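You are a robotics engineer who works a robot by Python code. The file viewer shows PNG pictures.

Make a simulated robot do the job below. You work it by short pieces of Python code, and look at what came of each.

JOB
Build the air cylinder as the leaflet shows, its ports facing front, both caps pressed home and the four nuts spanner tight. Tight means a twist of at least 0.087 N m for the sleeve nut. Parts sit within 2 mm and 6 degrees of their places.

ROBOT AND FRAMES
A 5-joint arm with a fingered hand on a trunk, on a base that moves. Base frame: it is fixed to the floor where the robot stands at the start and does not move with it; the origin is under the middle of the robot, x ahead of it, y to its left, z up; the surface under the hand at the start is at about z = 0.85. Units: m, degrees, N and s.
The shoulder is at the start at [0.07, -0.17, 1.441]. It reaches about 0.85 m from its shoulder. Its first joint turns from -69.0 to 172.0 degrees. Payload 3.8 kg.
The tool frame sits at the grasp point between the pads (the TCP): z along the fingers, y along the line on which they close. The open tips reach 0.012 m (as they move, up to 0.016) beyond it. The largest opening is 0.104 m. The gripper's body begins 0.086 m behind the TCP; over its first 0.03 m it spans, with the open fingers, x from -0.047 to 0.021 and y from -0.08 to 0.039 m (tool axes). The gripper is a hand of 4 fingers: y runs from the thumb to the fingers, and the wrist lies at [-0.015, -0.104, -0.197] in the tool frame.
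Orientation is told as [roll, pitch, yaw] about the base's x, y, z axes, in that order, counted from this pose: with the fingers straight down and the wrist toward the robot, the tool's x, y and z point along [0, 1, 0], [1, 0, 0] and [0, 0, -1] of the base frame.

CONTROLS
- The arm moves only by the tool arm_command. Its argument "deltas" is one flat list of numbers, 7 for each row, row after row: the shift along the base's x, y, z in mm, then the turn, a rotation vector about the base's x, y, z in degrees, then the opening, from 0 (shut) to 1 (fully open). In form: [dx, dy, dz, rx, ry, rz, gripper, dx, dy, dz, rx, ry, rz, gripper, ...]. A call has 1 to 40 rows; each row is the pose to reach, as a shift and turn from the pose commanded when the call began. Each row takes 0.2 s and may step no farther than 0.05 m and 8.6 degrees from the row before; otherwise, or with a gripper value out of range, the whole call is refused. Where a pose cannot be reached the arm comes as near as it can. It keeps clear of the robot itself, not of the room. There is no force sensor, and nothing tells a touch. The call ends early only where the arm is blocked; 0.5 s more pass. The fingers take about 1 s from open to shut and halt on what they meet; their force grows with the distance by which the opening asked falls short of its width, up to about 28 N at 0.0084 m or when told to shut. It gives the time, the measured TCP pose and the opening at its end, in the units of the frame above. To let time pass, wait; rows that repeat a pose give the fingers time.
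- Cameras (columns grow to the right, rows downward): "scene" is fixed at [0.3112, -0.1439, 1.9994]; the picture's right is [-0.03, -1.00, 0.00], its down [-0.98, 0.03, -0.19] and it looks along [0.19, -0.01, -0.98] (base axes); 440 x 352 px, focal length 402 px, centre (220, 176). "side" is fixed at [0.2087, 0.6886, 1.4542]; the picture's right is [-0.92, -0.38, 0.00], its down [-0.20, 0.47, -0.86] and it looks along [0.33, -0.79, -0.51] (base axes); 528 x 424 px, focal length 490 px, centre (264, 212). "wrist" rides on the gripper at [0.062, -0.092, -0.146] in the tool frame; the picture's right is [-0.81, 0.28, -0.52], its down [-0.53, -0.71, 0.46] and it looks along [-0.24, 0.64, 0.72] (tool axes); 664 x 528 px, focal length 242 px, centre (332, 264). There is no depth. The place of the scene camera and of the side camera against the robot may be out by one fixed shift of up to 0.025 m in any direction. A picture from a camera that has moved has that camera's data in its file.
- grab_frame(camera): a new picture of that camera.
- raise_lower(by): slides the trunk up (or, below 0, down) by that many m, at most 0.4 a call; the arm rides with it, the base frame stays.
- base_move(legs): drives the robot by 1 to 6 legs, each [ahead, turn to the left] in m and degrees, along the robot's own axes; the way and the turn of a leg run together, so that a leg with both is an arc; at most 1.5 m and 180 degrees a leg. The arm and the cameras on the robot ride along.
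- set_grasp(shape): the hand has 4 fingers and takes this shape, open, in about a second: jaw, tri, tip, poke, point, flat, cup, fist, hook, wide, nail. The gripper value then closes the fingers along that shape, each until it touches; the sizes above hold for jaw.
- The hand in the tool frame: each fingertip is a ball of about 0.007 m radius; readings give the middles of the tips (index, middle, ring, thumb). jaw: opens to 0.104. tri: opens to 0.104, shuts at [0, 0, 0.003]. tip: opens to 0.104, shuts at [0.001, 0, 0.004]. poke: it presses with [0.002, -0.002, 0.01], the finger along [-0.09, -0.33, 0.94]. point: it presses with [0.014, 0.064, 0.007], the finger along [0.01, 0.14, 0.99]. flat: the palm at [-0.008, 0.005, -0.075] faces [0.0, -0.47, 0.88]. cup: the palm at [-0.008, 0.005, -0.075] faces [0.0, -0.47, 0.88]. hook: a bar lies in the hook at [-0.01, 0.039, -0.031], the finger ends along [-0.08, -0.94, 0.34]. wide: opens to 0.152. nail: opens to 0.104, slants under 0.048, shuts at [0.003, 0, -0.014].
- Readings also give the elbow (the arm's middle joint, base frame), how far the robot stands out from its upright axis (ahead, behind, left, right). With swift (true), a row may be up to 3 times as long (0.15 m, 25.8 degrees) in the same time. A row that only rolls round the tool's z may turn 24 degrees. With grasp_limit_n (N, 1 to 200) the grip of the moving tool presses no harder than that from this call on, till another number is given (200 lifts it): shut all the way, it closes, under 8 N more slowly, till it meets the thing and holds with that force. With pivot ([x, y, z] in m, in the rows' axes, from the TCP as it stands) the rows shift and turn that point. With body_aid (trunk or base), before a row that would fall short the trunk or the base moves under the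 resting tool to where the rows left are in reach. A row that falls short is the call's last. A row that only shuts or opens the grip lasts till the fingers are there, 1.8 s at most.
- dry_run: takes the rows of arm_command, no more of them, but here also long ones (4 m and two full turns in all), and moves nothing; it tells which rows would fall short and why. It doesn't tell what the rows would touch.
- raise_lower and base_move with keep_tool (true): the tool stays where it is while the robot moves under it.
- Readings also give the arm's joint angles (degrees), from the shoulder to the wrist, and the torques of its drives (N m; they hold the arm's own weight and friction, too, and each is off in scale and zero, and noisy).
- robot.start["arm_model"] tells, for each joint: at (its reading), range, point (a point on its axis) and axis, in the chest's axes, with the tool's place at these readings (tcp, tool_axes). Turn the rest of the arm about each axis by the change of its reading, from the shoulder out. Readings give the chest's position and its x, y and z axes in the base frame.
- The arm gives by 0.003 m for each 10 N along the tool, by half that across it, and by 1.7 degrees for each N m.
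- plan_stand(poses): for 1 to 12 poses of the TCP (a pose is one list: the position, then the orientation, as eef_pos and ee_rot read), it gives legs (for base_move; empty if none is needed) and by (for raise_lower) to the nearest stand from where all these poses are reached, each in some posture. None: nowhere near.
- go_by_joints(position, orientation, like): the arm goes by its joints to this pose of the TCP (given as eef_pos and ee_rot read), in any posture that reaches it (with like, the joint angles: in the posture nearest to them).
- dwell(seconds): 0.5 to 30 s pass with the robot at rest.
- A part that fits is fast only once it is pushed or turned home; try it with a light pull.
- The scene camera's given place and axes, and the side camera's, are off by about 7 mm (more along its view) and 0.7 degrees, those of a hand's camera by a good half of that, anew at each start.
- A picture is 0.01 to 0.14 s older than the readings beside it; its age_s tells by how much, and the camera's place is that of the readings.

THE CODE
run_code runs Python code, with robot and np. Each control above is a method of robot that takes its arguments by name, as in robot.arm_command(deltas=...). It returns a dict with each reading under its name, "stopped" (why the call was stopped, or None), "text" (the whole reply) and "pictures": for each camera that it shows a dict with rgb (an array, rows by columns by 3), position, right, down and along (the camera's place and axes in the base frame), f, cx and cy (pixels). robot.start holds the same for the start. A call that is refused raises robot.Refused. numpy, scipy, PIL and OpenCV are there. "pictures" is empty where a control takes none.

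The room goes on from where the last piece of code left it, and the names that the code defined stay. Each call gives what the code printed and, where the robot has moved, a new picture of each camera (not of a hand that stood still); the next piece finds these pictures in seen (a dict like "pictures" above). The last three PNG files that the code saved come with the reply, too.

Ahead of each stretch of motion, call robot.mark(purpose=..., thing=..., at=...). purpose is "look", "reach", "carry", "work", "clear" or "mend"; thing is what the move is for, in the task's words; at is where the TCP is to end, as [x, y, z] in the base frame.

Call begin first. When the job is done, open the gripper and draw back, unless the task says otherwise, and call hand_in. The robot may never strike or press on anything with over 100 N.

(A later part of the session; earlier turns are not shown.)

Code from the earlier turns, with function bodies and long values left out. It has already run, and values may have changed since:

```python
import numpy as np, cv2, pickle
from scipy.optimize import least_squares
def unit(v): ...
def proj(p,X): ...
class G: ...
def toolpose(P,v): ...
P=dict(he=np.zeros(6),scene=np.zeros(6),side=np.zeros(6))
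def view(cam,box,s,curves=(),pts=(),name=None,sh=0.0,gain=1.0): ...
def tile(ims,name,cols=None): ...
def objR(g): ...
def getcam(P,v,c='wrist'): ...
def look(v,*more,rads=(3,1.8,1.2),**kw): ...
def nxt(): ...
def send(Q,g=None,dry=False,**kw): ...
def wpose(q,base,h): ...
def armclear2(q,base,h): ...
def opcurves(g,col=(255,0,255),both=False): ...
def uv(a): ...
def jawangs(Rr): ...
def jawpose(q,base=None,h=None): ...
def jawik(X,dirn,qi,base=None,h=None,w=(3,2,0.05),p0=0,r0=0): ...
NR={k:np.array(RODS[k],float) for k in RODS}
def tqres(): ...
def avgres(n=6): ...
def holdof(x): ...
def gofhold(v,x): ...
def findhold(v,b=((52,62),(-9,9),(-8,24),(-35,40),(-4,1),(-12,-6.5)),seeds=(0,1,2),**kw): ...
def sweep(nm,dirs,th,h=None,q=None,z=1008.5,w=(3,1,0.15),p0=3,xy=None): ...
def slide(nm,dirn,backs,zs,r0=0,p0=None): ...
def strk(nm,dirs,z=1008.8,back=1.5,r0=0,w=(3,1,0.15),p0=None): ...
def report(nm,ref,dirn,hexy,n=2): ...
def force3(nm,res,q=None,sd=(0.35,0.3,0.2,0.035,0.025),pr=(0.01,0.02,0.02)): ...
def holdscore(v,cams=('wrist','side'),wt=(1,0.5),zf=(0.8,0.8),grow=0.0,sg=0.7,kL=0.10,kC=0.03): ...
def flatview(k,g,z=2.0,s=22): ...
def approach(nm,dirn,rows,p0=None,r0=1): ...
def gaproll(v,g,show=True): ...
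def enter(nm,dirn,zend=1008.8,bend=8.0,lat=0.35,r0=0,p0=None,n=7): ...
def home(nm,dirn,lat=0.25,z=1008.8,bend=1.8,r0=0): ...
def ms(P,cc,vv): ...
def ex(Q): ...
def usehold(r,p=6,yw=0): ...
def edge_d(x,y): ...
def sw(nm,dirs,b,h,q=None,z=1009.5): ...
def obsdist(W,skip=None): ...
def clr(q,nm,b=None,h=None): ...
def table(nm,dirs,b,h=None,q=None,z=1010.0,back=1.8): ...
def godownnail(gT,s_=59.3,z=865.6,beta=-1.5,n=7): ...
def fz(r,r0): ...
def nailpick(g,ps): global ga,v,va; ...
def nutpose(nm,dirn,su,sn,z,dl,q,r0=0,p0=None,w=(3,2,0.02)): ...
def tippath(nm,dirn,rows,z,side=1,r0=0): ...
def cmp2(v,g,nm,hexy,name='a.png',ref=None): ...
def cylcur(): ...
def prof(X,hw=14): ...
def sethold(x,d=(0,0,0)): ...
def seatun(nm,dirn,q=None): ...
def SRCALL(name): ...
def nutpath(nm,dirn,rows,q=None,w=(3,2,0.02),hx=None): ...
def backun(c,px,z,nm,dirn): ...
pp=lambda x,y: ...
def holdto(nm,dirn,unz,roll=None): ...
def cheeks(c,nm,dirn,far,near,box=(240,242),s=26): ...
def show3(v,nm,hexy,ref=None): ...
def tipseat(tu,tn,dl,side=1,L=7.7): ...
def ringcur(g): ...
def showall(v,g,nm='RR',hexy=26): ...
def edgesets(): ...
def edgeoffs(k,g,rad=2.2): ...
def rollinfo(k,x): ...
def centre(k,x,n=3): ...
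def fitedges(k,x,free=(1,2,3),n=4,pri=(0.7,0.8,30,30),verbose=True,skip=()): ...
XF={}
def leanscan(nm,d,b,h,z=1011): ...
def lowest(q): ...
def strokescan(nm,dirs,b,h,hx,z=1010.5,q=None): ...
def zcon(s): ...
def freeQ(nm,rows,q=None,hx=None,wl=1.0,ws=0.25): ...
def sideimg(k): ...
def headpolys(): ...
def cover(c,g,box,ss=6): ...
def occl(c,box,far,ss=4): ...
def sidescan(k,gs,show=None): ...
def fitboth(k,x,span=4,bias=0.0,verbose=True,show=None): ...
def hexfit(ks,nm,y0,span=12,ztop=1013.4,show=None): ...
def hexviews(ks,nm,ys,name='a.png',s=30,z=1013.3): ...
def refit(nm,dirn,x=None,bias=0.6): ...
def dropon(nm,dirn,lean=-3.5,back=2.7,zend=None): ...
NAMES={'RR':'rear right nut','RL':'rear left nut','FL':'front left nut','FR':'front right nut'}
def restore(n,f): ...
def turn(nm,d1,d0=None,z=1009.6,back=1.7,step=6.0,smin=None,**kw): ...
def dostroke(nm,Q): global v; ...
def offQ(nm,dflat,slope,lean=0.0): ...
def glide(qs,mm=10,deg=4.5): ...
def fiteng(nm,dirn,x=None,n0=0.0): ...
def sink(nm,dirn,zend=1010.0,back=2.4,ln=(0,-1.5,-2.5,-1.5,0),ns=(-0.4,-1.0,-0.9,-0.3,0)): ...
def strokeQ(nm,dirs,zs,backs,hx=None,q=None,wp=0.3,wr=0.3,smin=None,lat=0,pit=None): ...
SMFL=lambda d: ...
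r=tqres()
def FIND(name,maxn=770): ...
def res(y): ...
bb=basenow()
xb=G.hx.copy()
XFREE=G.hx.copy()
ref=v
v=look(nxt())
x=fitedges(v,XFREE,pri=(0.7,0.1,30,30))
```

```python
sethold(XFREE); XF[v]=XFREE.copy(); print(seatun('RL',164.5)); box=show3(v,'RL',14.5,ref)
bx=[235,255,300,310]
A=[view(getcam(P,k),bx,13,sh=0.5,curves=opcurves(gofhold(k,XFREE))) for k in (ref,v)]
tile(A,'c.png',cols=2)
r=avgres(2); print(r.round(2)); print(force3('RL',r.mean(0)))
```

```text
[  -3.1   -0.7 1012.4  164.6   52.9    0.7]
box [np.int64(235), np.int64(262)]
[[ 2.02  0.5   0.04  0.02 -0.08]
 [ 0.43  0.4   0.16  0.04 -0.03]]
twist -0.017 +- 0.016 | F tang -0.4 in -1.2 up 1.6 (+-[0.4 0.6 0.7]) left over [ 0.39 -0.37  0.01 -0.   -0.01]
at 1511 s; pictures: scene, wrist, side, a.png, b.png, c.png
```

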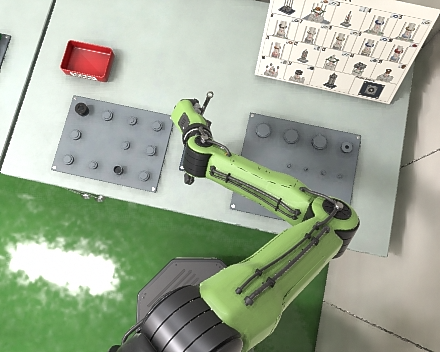

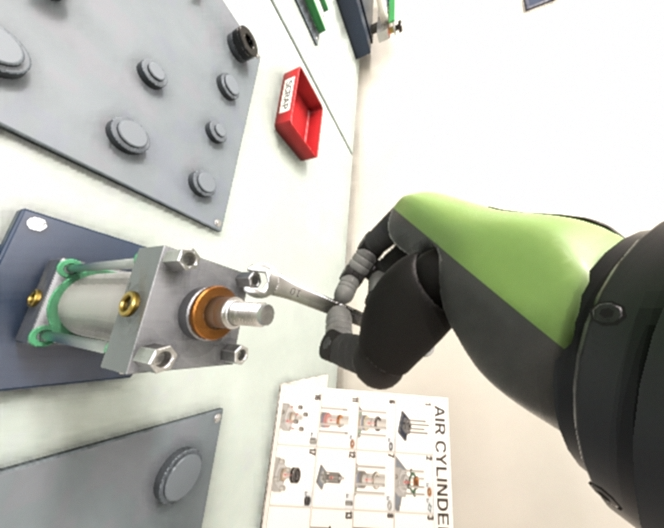

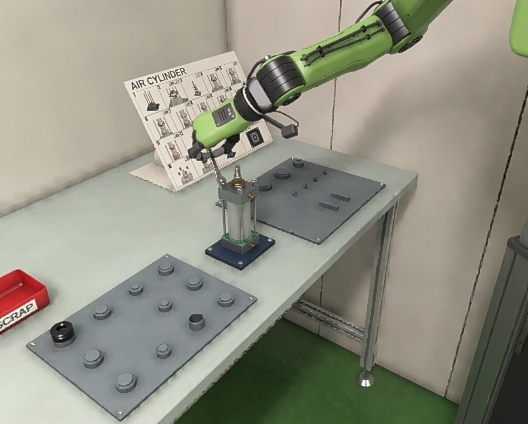

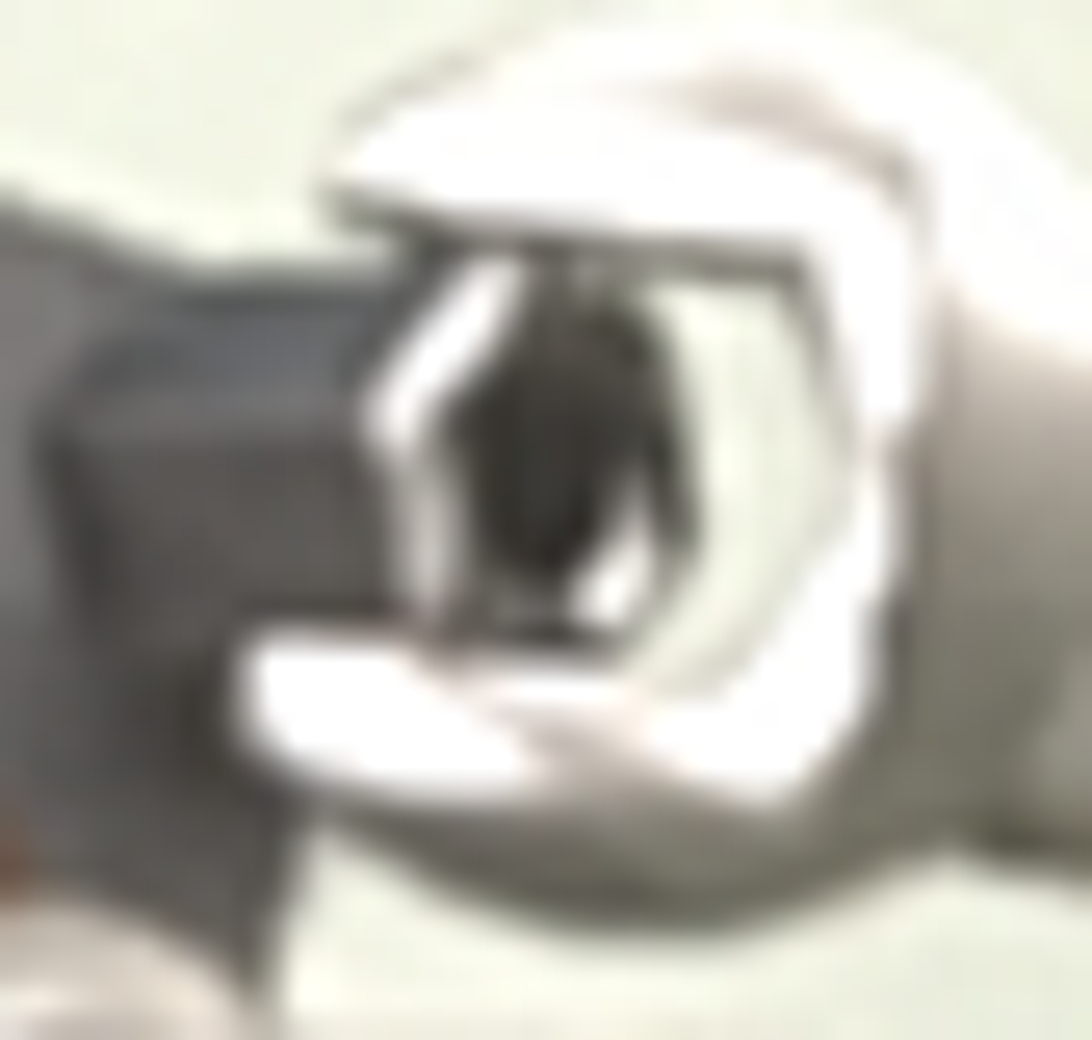

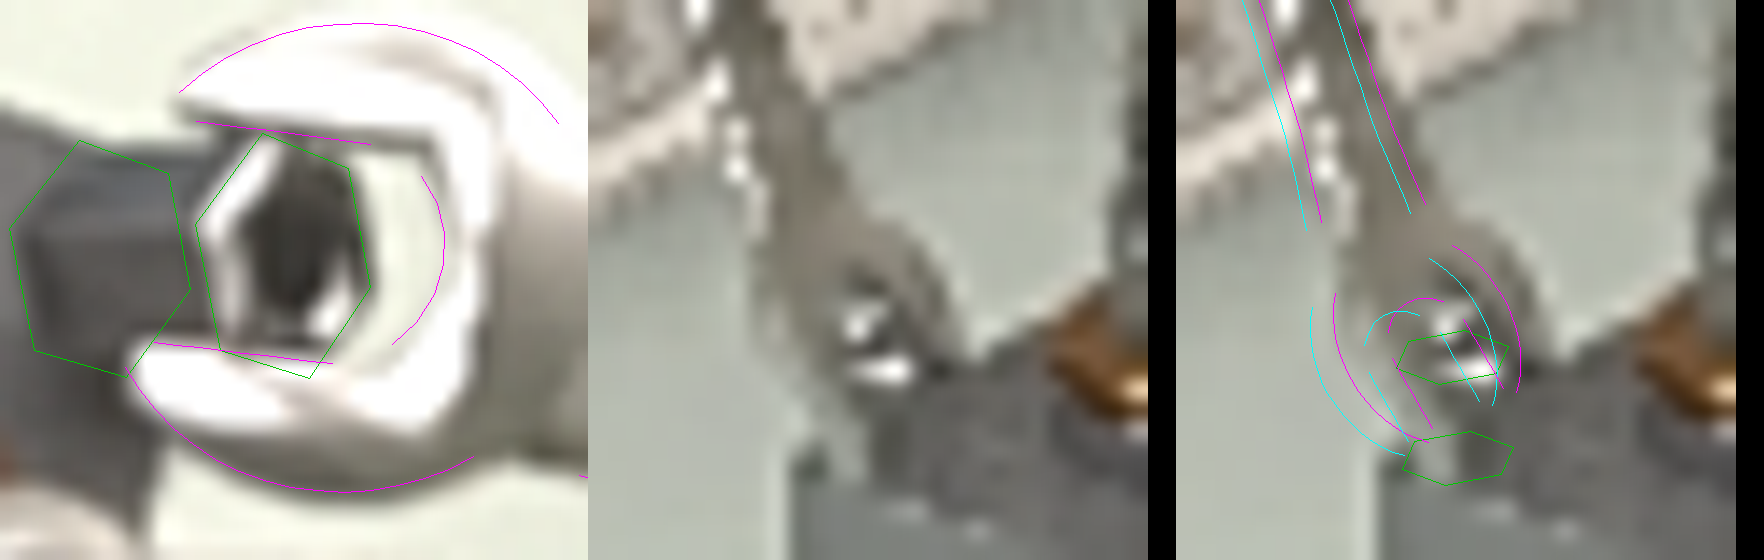

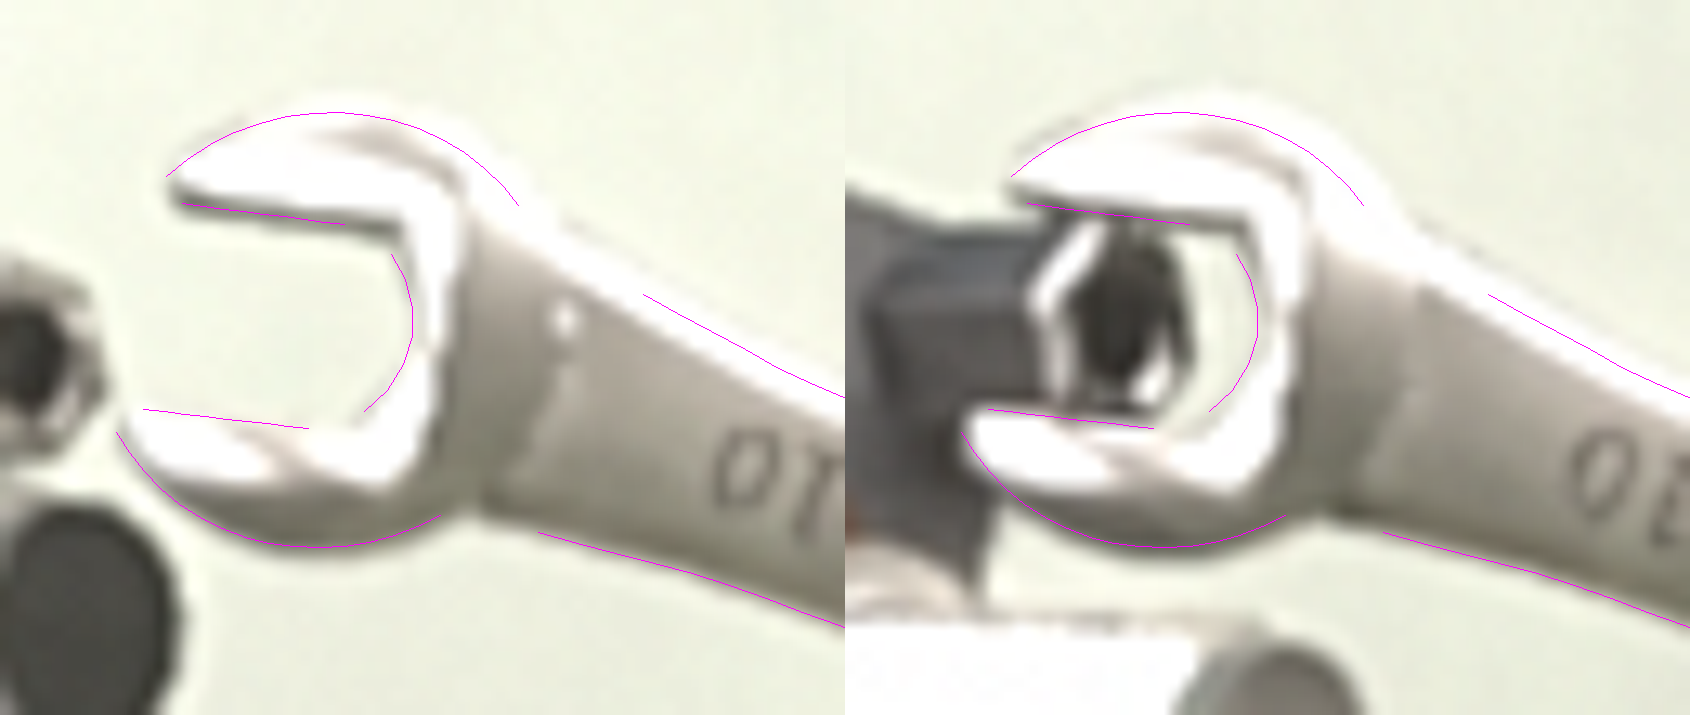

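```python
def alongray(k,x,t):
    p,R=toolpose(P,k); c=getcam(P,k); ho,hR=holdof(x); ray=unit(R.T@(p*1e3+R@ho-c['position']*1e3))
    return np.r_[least_squares(lambda y:holdof(np.r_[y,x[3:]])[0]-(ho+t*ray),x[:3]).x,x[3:]]
def sideviews(k,nm,xs,name='a.png'):
    cs=getcam(P,k,'side'); u=proj(cs,np.r_[NR[nm],1018]*1e-3).round().astype(int); bs=[u[0]-12,u[1]-16,u[0]+12,u[1]+10]
    tile([view(cs,bs,18,sh=0.3,gain=1.2)]+[view(cs,bs,18,sh=0.3,gain=1.2,curves=opcurves(gofhold(k,x),both=True)) for x in xs],name,cols=4)
    for x in xs: g=gofhold(k,x); print(np.round(x,1),(g[:3]-np.r_[NR[nm],0]).round(1),jawangs(objR(g)).round(1))
ref=v; sethold(XFREE)
sink('RL',164.5,zend=1010.8,back=3.2,ln=(2,3,0,-2,0),ns=(-0.3,0.5,0.7,0,-0.2)); v=look(nxt()); print(G.w,np.array(G.r['fingertips'])[[0,3]].ravel()*1e3,'if free:',seatun('RL',164.5))
XF[v]=XFREE.copy(); box=show3(v,'RL',14.5,ref); sideviews(v,'RL',[alongray(v,XFREE,t) for t in (-2,-4,-6)])
```

```text
end [164.1  52.5  -0. ] [-24.   53.3 112.  -55.   21. ] clear [ 1.6 31.1] step 5.8
n 169 med|r| 0.15
s447 [-0.21 -1.02 -0.76 -0.05 -0.03  0.03] +- [0.21 0.09 0.12 0.03 0.05 0.03]
corr mm [0.38 1.63 2.17] deg [0.13 0.09 0.01]
0.0035 [  4.4   7.  -14.4   3.2 -12.1 -15.3] if free: [  -3.8   -0.4 1011.3  163.9   52.5   -0.1]
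box [np.int64(236), np.int64(262)]
[55.6 -3.1 11.5 20.  -3.1 -8.6] [   2.3   -0.6 1012.7] [164.5  50.5  -0.2]
[55.4 -4.2  9.7 20.  -3.1 -8.6] [   0.9   -0.6 1014. ] [165.2  48.6  -0.3]
[55.3 -5.2  7.9 20.  -3.1 -8.6] [  -0.6   -0.6 1015.4] [165.9  46.7  -0.5]
at 1513 s; pictures: scene, wrist, side, b.png, c.png, a.png
```

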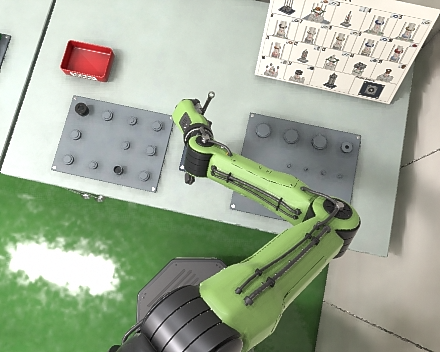

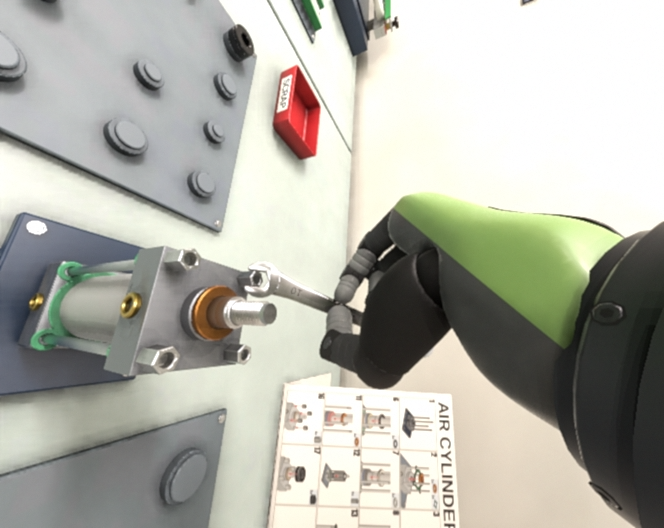

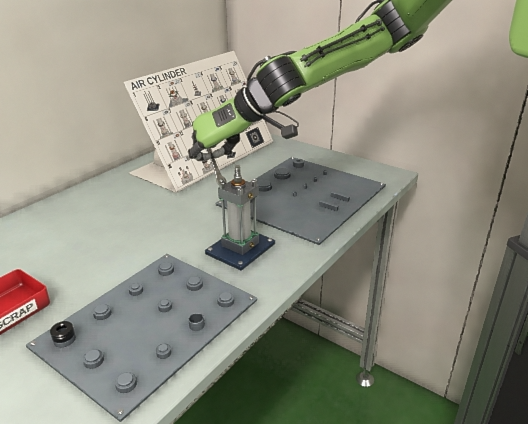

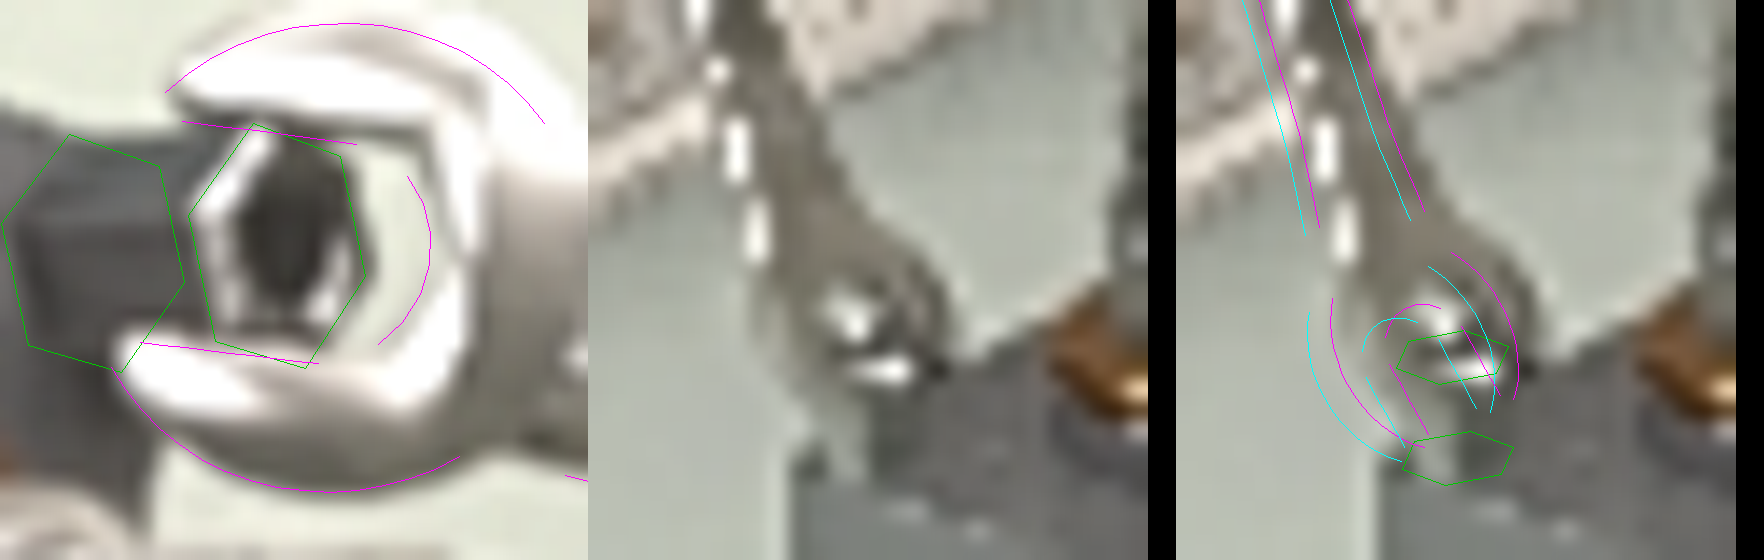

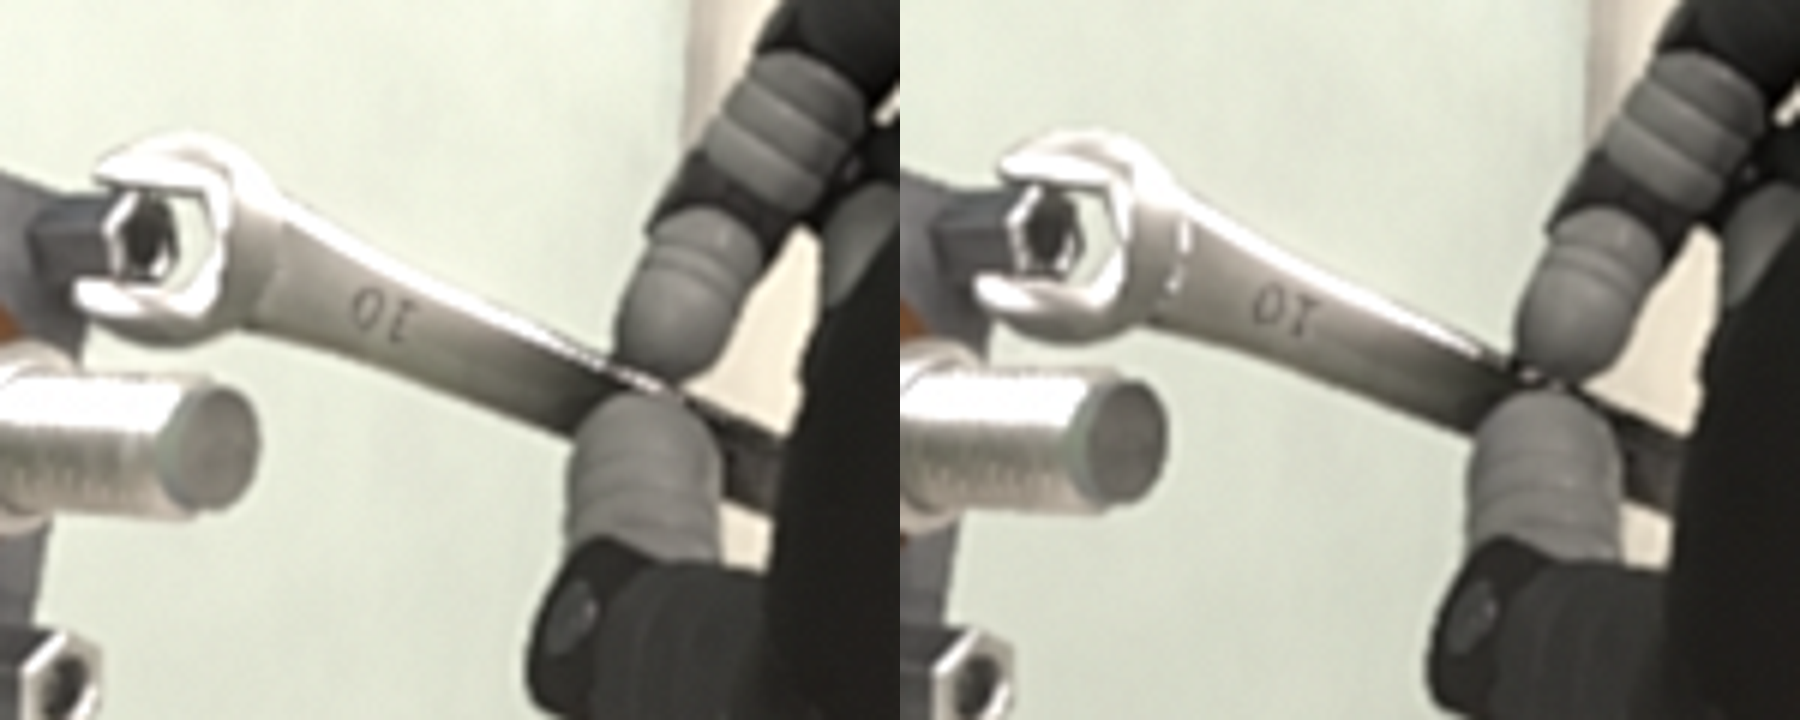

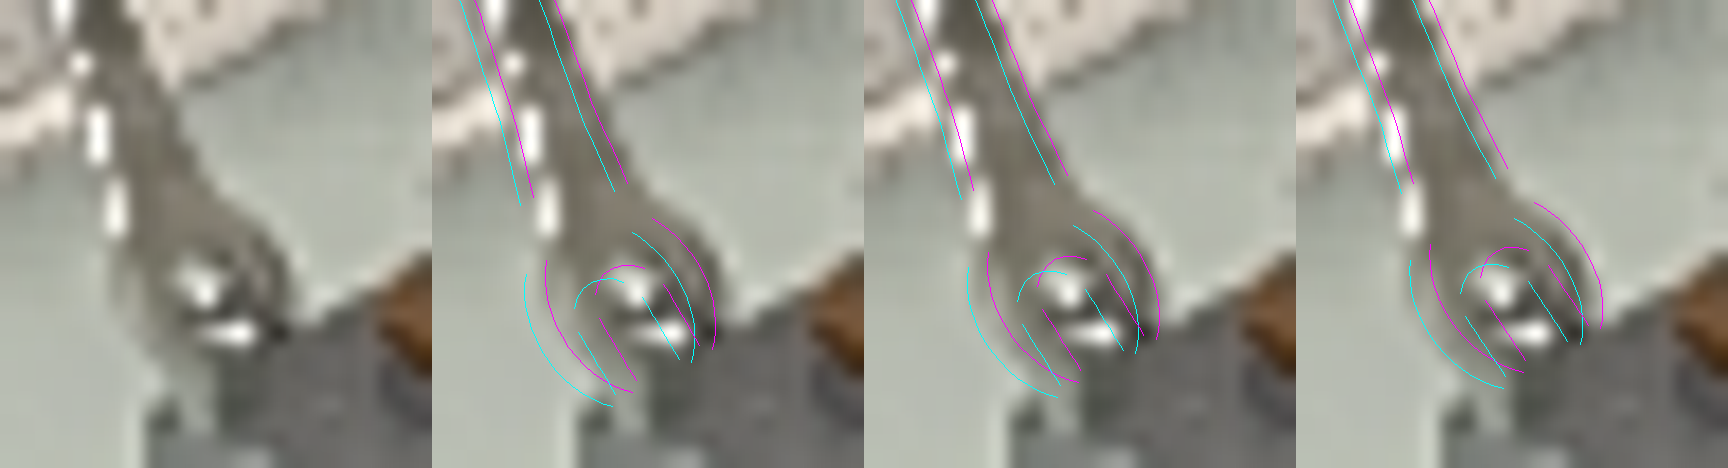

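```python
x=alongray(v,XFREE,-3.3); x[0]=55.4; sethold(x); HX0=G.hx.copy(); print(HX0.round(1),seatun('RL',164.5))
Q=turn('RL',82,z=1010.6,back=1.8,pit=10.5); print(G.hx.round(1),[tuple(np.round(clr(q,'RL')).astype(int)) for q in Q[-3:]])
for q in Q[::3]: print(q.round(1))
```

```text
[55.4 -3.8 10.4 20.  -3.1 -8.6] [  -1.5    0.2 1013.6  165.    49.3   -0.3]
164:s+49 p+10 r+20[4,31] 161:s+49 p+10 r+20[3,30] 155:s+47 p+10 r+20[2,28] 150:s+46 p+10 r+20[2,26] 144:s+45 p+10 r+20[2,24] 139:s+44 p+10 r+20[2,22] 133:s+42 p+10 r+20[2,20] 127:s+41 p+10 r+20[2,18] 122:s+40 p+10 r+20[2,16] 116:s+39 p+10 r+20[2,14] 111:s+38 p+10 r+20[2,12] 105:s+38 p+10 r+20[2,9] 99:s+37 p+10 r+20[2,8] 94:s+37 p+10 r+20[2,6] 88:s+36 p+10 r+20[2,5] 83:s+36 p+11 r+19[3,4] 82:s+35 p+11 r+19[3,4] qe [  -1.   37.  102. -113.   65.] step 5.2 self 81
[55.4 -3.8 10.5 18.5 -3.1 -8.6] [(np.int64(2), np.int64(5)), (np.int64(2), np.int64(4)), (np.int64(3), np.int64(4))]
[-23.3  52.6 111.9 -56.2  20.5]
[-18.   47.9 111.1 -68.6  24.3]
[-12.5  44.2 109.3 -82.   31.9]
[ -7.9  41.5 107.  -93.5  41.4]
[  -3.9   39.1  104.3 -103.9   52.1]
[  -0.3   36.8  101.5 -113.    63.6]
at 1513 s; pictures: none, as the robot has not moved
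```

```python
sethold(HX0); Q=turn('RL',86,z=1010.6,back=1.8,pit=10.5); ref=v
dostroke('RL',Q); XF[v]=G.hx.copy(); box=show3(v,'RL',14.5-78,ref); sideviews(v,'RL',[alongray(v,G.hx,t) for t in (2,0,-2)])
```

```text
164:s+49 p+10 r+20[4,31] 161:s+49 p+10 r+20[3,30] 155:s+47 p+10 r+20[2,28] 150:s+46 p+10 r+20[2,26] 144:s+45 p+10 r+20[2,24] 138:s+43 p+10 r+20[2,22] 132:s+42 p+10 r+20[2,20] 127:s+41 p+10 r+20[2,18] 121:s+40 p+10 r+20[2,16] 115:s+39 p+10 r+20[2,13] 110:s+38 p+10 r+20[2,11] 104:s+38 p+10 r+20[2,9] 98:s+37 p+10 r+20[2,7] 92:s+37 p+10 r+20[2,6] 87:s+36 p+10 r+20[2,5] 86:s+36 p+10 r+20[2,5] qe [  -0.   37.  102. -112.   61.] step 5.3 self 81
n 180 med|r| 0.13
s448 [-0.51  0.13 -0.79 -0.06 -0.11  0.1 ] +- [0.14 0.15 0.17 0.05 0.04 0.02]
corr mm [0.43 1.35 2.65] deg [0.22 0.03 0.16]
[[ 0.23 -0.19  0.67 -0.18  0.03]
 [-0.86  0.9   0.09 -0.02 -0.04]
 [-0.35  0.71 -0.11 -0.1  -0.01]]
[  4.4   7.  -14.4   3.2 -12.1 -15.3] 0.0035 model: [  -1.8    0.  1011.2   86.1   36.1   -0.1]
twist -0.004 +- 0.024 | F tang -0.1 in -0.5 up 0.9 (+-[0.5 0.4 0.6]) left over [-0.41  0.09  0.15  0.    0.01]
box [np.int64(237), np.int64(262)]
[55.6 -2.8 12.3 20.  -3.1 -8.6] [   0.1   -3.  1009.5] [85.5 38.   0.2]
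[55.4 -3.8 10.5 20.  -3.1 -8.6] [  -0.2   -1.9 1011.2] [86.1 36.1 -0.1]
[55.3 -4.9  8.7 20.  -3.1 -8.6] [  -0.5   -0.8 1012.8] [86.8 34.2 -0.3]
at 1517 s; pictures: scene, wrist, side, b.png, c.png, a.png
```

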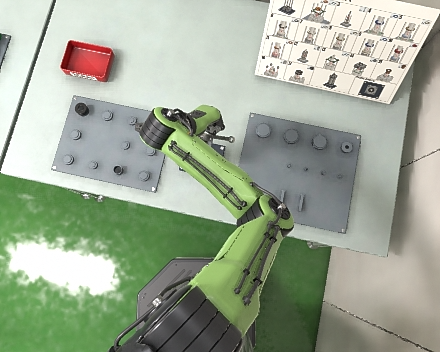

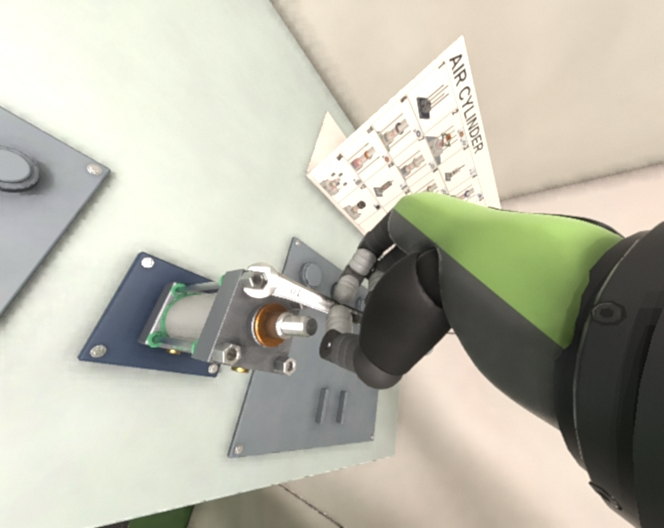

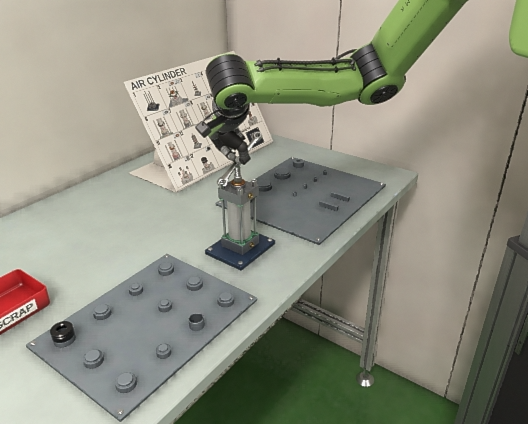

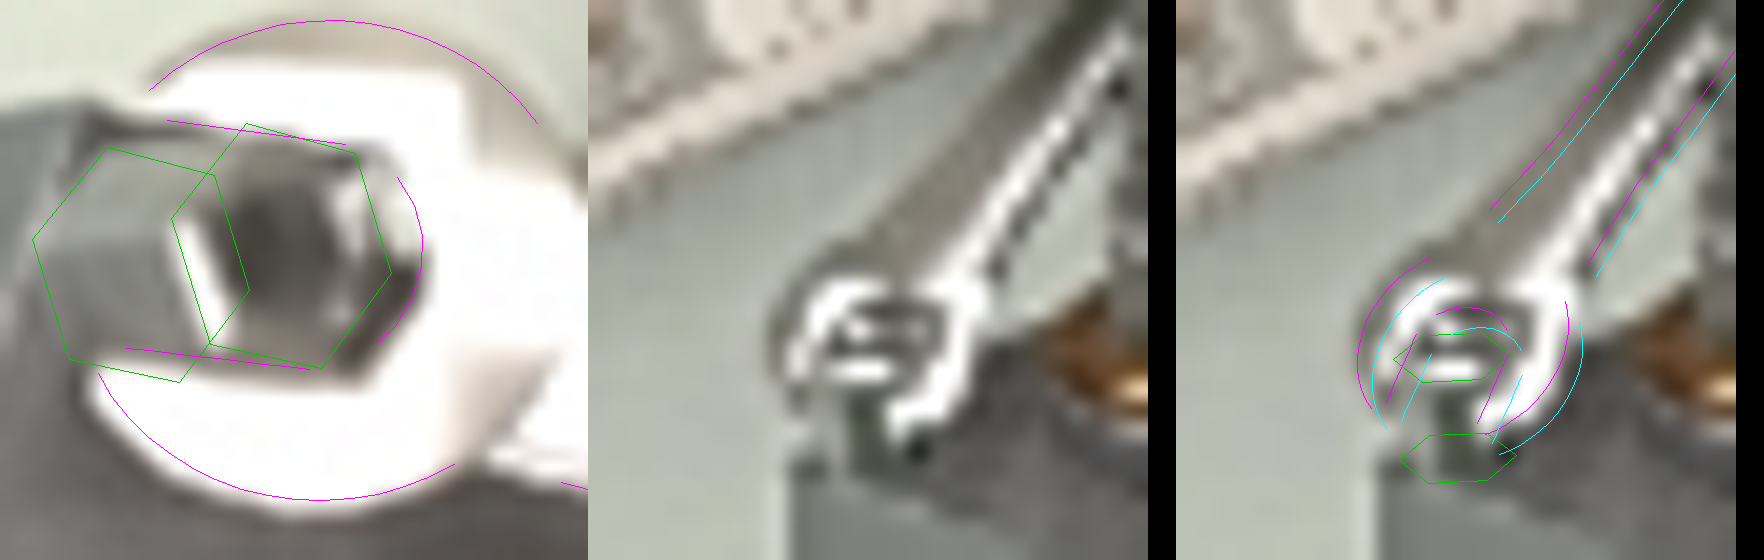

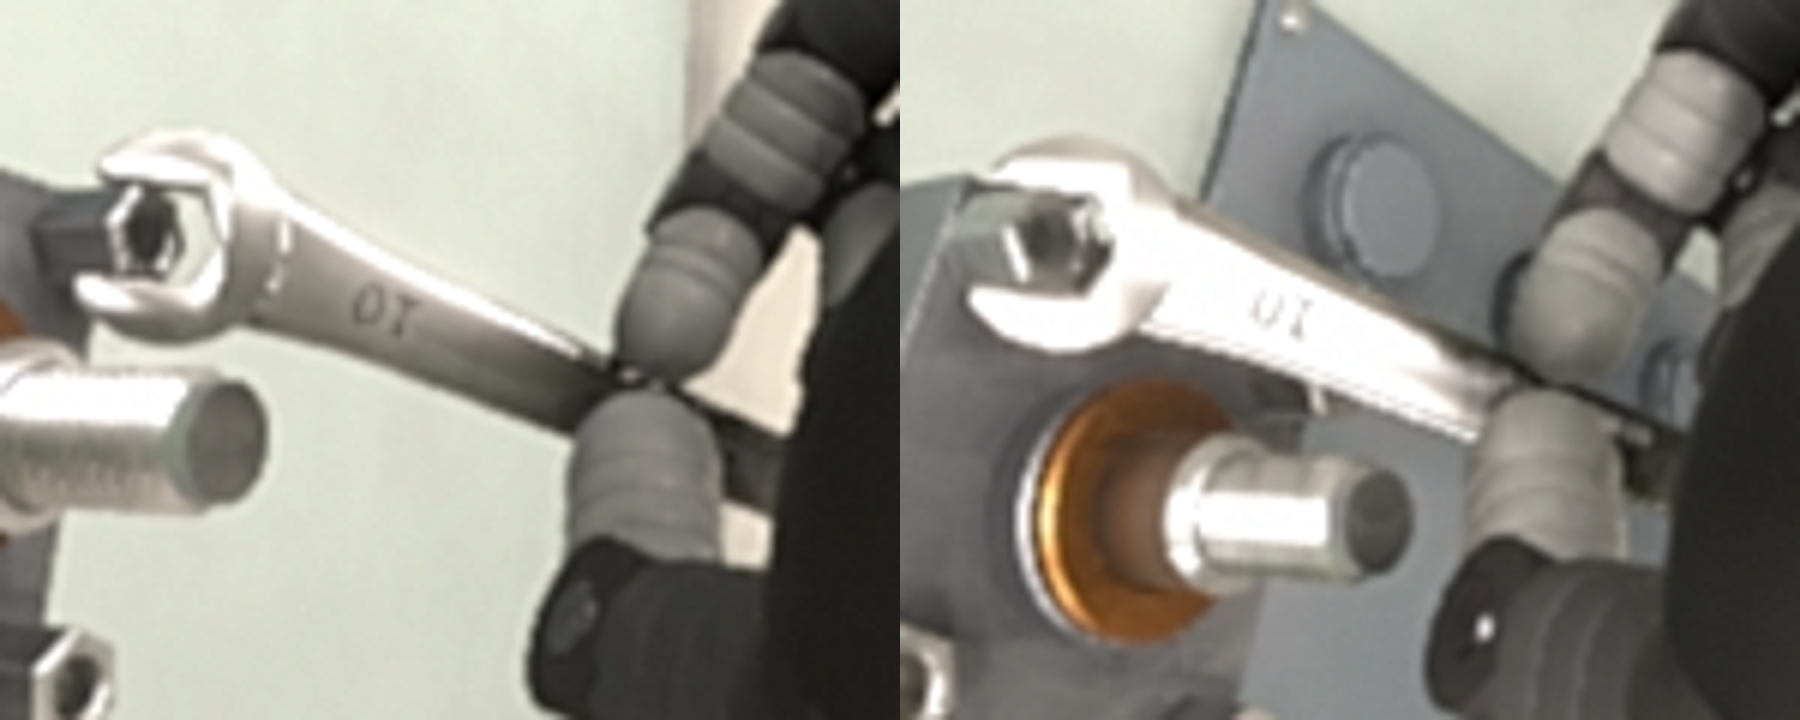

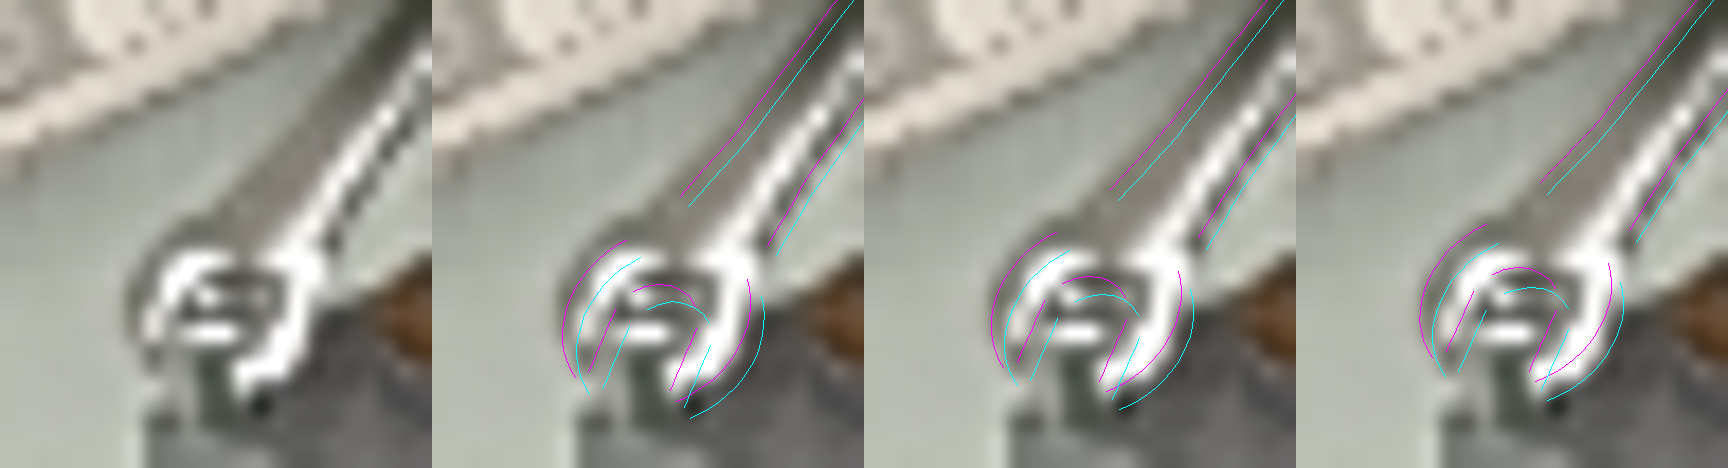

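```python
G.dp,G.dR=0.5*(G.dp+G.keep[0]),G.dR
x=alongray(v,G.hx,-0.7); x[0]=55.7; x[2]+=0.5; sethold(x); HX0=G.hx.copy(); print(HX0.round(1),seatun('RL',86))
print(strokescan('RL',[206,200,190,180,165,146,140],bb,G.h,HX0,z=1011.5,q=np.array([-33,66,112,-42,40.]))); sethold(HX0)
for d in (206,200,146,140):
    for r0 in (0,-3.5):
        qH,a,e=jawik(np.r_[NR['RL']-3*uv(d),1015],d,np.array([-33,66,112,-42,30.]),w=(3,2,0.02),r0=r0,p0=50); print(d,qH.round(1),a.round(1),round(e,2),np.round(clr(qH,'RL'),1),round(armclear2(qH,bb,G.h)[0]))
hexviews([v],'RL',(-67,-63.5,-60),name='a.png')
```

```text
[55.7 -4.2 10.4 20.  -3.1 -8.6] [  -1.3    0.3 1010.9   86.5   35.9    0. ]
206:s+50 p+12 r+21[3,37] 200:s+50 p+12 r+21[3,37] 190:s+50 p+12 r+21[2,37] 180:s+51 p+13 r+16[2,37] 165:s+49 p+11 r+17[2,32] 146:s+45 p+11 r+17[3,26] 140:s+43 p+10 r+20[3,24] qe [-14.  45. 110. -78.  29.]
206 [-36.   68.  103.4  -9.6  11.5] [-154.    55.1   -0. ] 0.0 [ 5.7 42.7] 82
206 [-36.3  68.8 101.1  -5.2  15.2] [-154.    54.2   -3.5] 0.0 [ 5.3 43.7] 82
200 [-35.   66.7 105.5 -16.8  13.9] [-160.   54.   -0.] 0.0 [ 5.7 42.1] 81
200 [-35.7  68.1 103.3 -12.3  18.3] [-160.    52.7   -3.5] 0.0 [ 5.4 43.2] 82
146 [-16.3  47.3 111.2 -73.2  26.5] [146.   45.2   0. ] 0.0 [ 6.2 27.9] 85
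146 [-19.5  49.7 111.9 -69.3  32.4] [146.   44.6  -3.5] 0.0 [ 5.9 27.8] 84
140 [-14.3  45.9 110.6 -78.1  29.1] [140.   43.9   0. ] 0.0 [ 6.3 25.8] 86
140 [-17.5  48.1 111.5 -74.3  34.7] [140.   43.3  -3.5] 0.0 [ 6.  25.6] 84
at 1517 s; pictures: none, as the robot has not moved
```

```python
print(FIND('jawangs'))
import inspect
try: print(SRCALL('jawik'))
except Exception as e: print(e)
sethold(HX0); Q1=offQ('RL',87.5,36)
```

```text
None
# 593 def jawik(X,dirn,qi,base=None,h=None,w=(3,2,0.05),p0=0,r0=0):
    def f(q):
        c,a=jawpose(q,base,h); return np.r_[10*(c-X),w[0]*((a[0]-dirn+180)%360-180),w[1]*(a[2]-r0),w[2]*(a[1]-p0)]
    s=least_squares(f,np.clip(qi,qlo+2.1,qhi-2.1),bounds=(qlo+2,qhi-2),max_nfev=30); c,a=jawpose(s.x,base,h); return s.x,a,np.linalg.norm(c-X)
None
87:s+36 l+0.0[1,5] 87:s+36 l+0.0[1,5] 87:s+36 l+0.0[1,5] 87:s+36 l-0.0[0,8] 87:s+37 l-0.0[1,12] 87:s+38 l-0.0[3,16] 88:s+38 l-0.6[4,19] qe [  -2.   39.  103. -113.   61.] step 0.7
at 1517 s; pictures: none, as the robot has not moved
```

```python
if 'jawangs0' not in globals(): jawangs0=jawangs
def jawangs(R):
    a=np.array(jawangs0(R),float); a[0]=(a[0]+90)%360-90; return a
assert jawpose(np.array([-36,68,103.4,-9.6,11.5]))[1][0]>200
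def swingQ(nm,q,d1,z1=1027,back=4.0,n1=1.3,lean=-3,step=7.0):
    """off the nut: round its axis to the next flats"""
    s0=seatun(nm,jawpose(q)[1][0],q); n=int(np.ceil((d1-s0[3])/step))+1; t=np.interp(np.arange(1,n+1),[0,1,n-1,n],[0,0.5/(n-1),1-0.5/(n-1),1]); Q=[]
    for t_ in t:
        d=s0[3]+t_*(d1-s0[3]); k=min(1,t_*2.5); k=k*(2-k); X=np.r_[NR[nm]+(s0[0]+t_*(-back-s0[0]))*uv(d)+t_*n1*uv(d+90),s0[2]+k*(z1-s0[2])]
        q,a,e=jawik(X,d,q,w=(3,1,0.02),r0=s0[5]+t_*(lean-s0[5]),p0=jawpose(q)[1][1]); assert e<0.3; Q.append(q)
    return np.array(Q)
Q2=swingQ('RL',Q1[-1],206.5); Q=np.r_[Q1,Q2]; cl=np.array([clr(q,None) for q in Q2]); print(cl.T.round().astype(int).tolist(),np.abs(np.diff(Q,axis=0)).max(),Q[-1].round(),jawpose(Q[-1]))
assert cl.min()>3 and np.abs(np.diff(Q,axis=0)).max()<9.5
robot.mark(purpose='work',thing=NAMES['RL'],at=list(wpose(Q[-1],bb,G.h)[0]*1e-3)); ref=v; send(Q,0)
v=look(nxt(),rads=(8,5,3,1.8,1.2)); print(v,G.w,'if same:',seatun('RL',206.5)); refit('RL',206.5); box=show3(v,'RL',-63.5,'s445'); sideviews(v,'RL',[alongray(v,G.hx,t) for t in (2,0,-2)])
```

```text
[[5, 5, 6, 6, 7, 7, 7, 7, 7, 7, 7, 6, 6, 6, 6, 6, 6, 6], [20, 23, 25, 28, 30, 33, 35, 37, 39, 41, 43, 45, 47, 49, 51, 53, 54, 55]] 8.217738804882 [-38.  74. 102.  -6.  20.] (array([ 611.6647,  -78.8594, 1027.    ]), array([206.5   ,  52.1438,  -3.0001]))
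n 178 med|r| 0.17
s449 [-0.61 -1.   -0.42 -0.05 -0.07  0.09] +- [0.17 0.16 0.26 0.04 0.05 0.03]
corr mm [-0.92  0.02  4.41] deg [-0.1   0.31  0.47]
s449 0.0025 if same: [  -1.8    2.3 1029.2  206.8   51.8   -2.8]
hold [55.7 -3.4 13.5 32.4 -3.1 -8.6] seat [  -4.5    2.6 1027.1  216.8   59.2   -8.8]
box [np.int64(216), np.int64(260)]
[56.1 -2.4 15.3 32.4 -3.1 -8.6] [   6.4    0.8 1025.8] [216.4  61.   -8.4]
[55.7 -3.4 13.5 32.4 -3.1 -8.6] [   5.2   -0.3 1027.1] [216.8  59.2  -8.8]
[55.5 -4.4 11.8 32.4 -3.1 -8.6] [   4.1   -1.3 1028.4] [217.1  57.2  -9.2]
at 1523 s; pictures: scene, wrist, side, b.png, c.png, a.png
```

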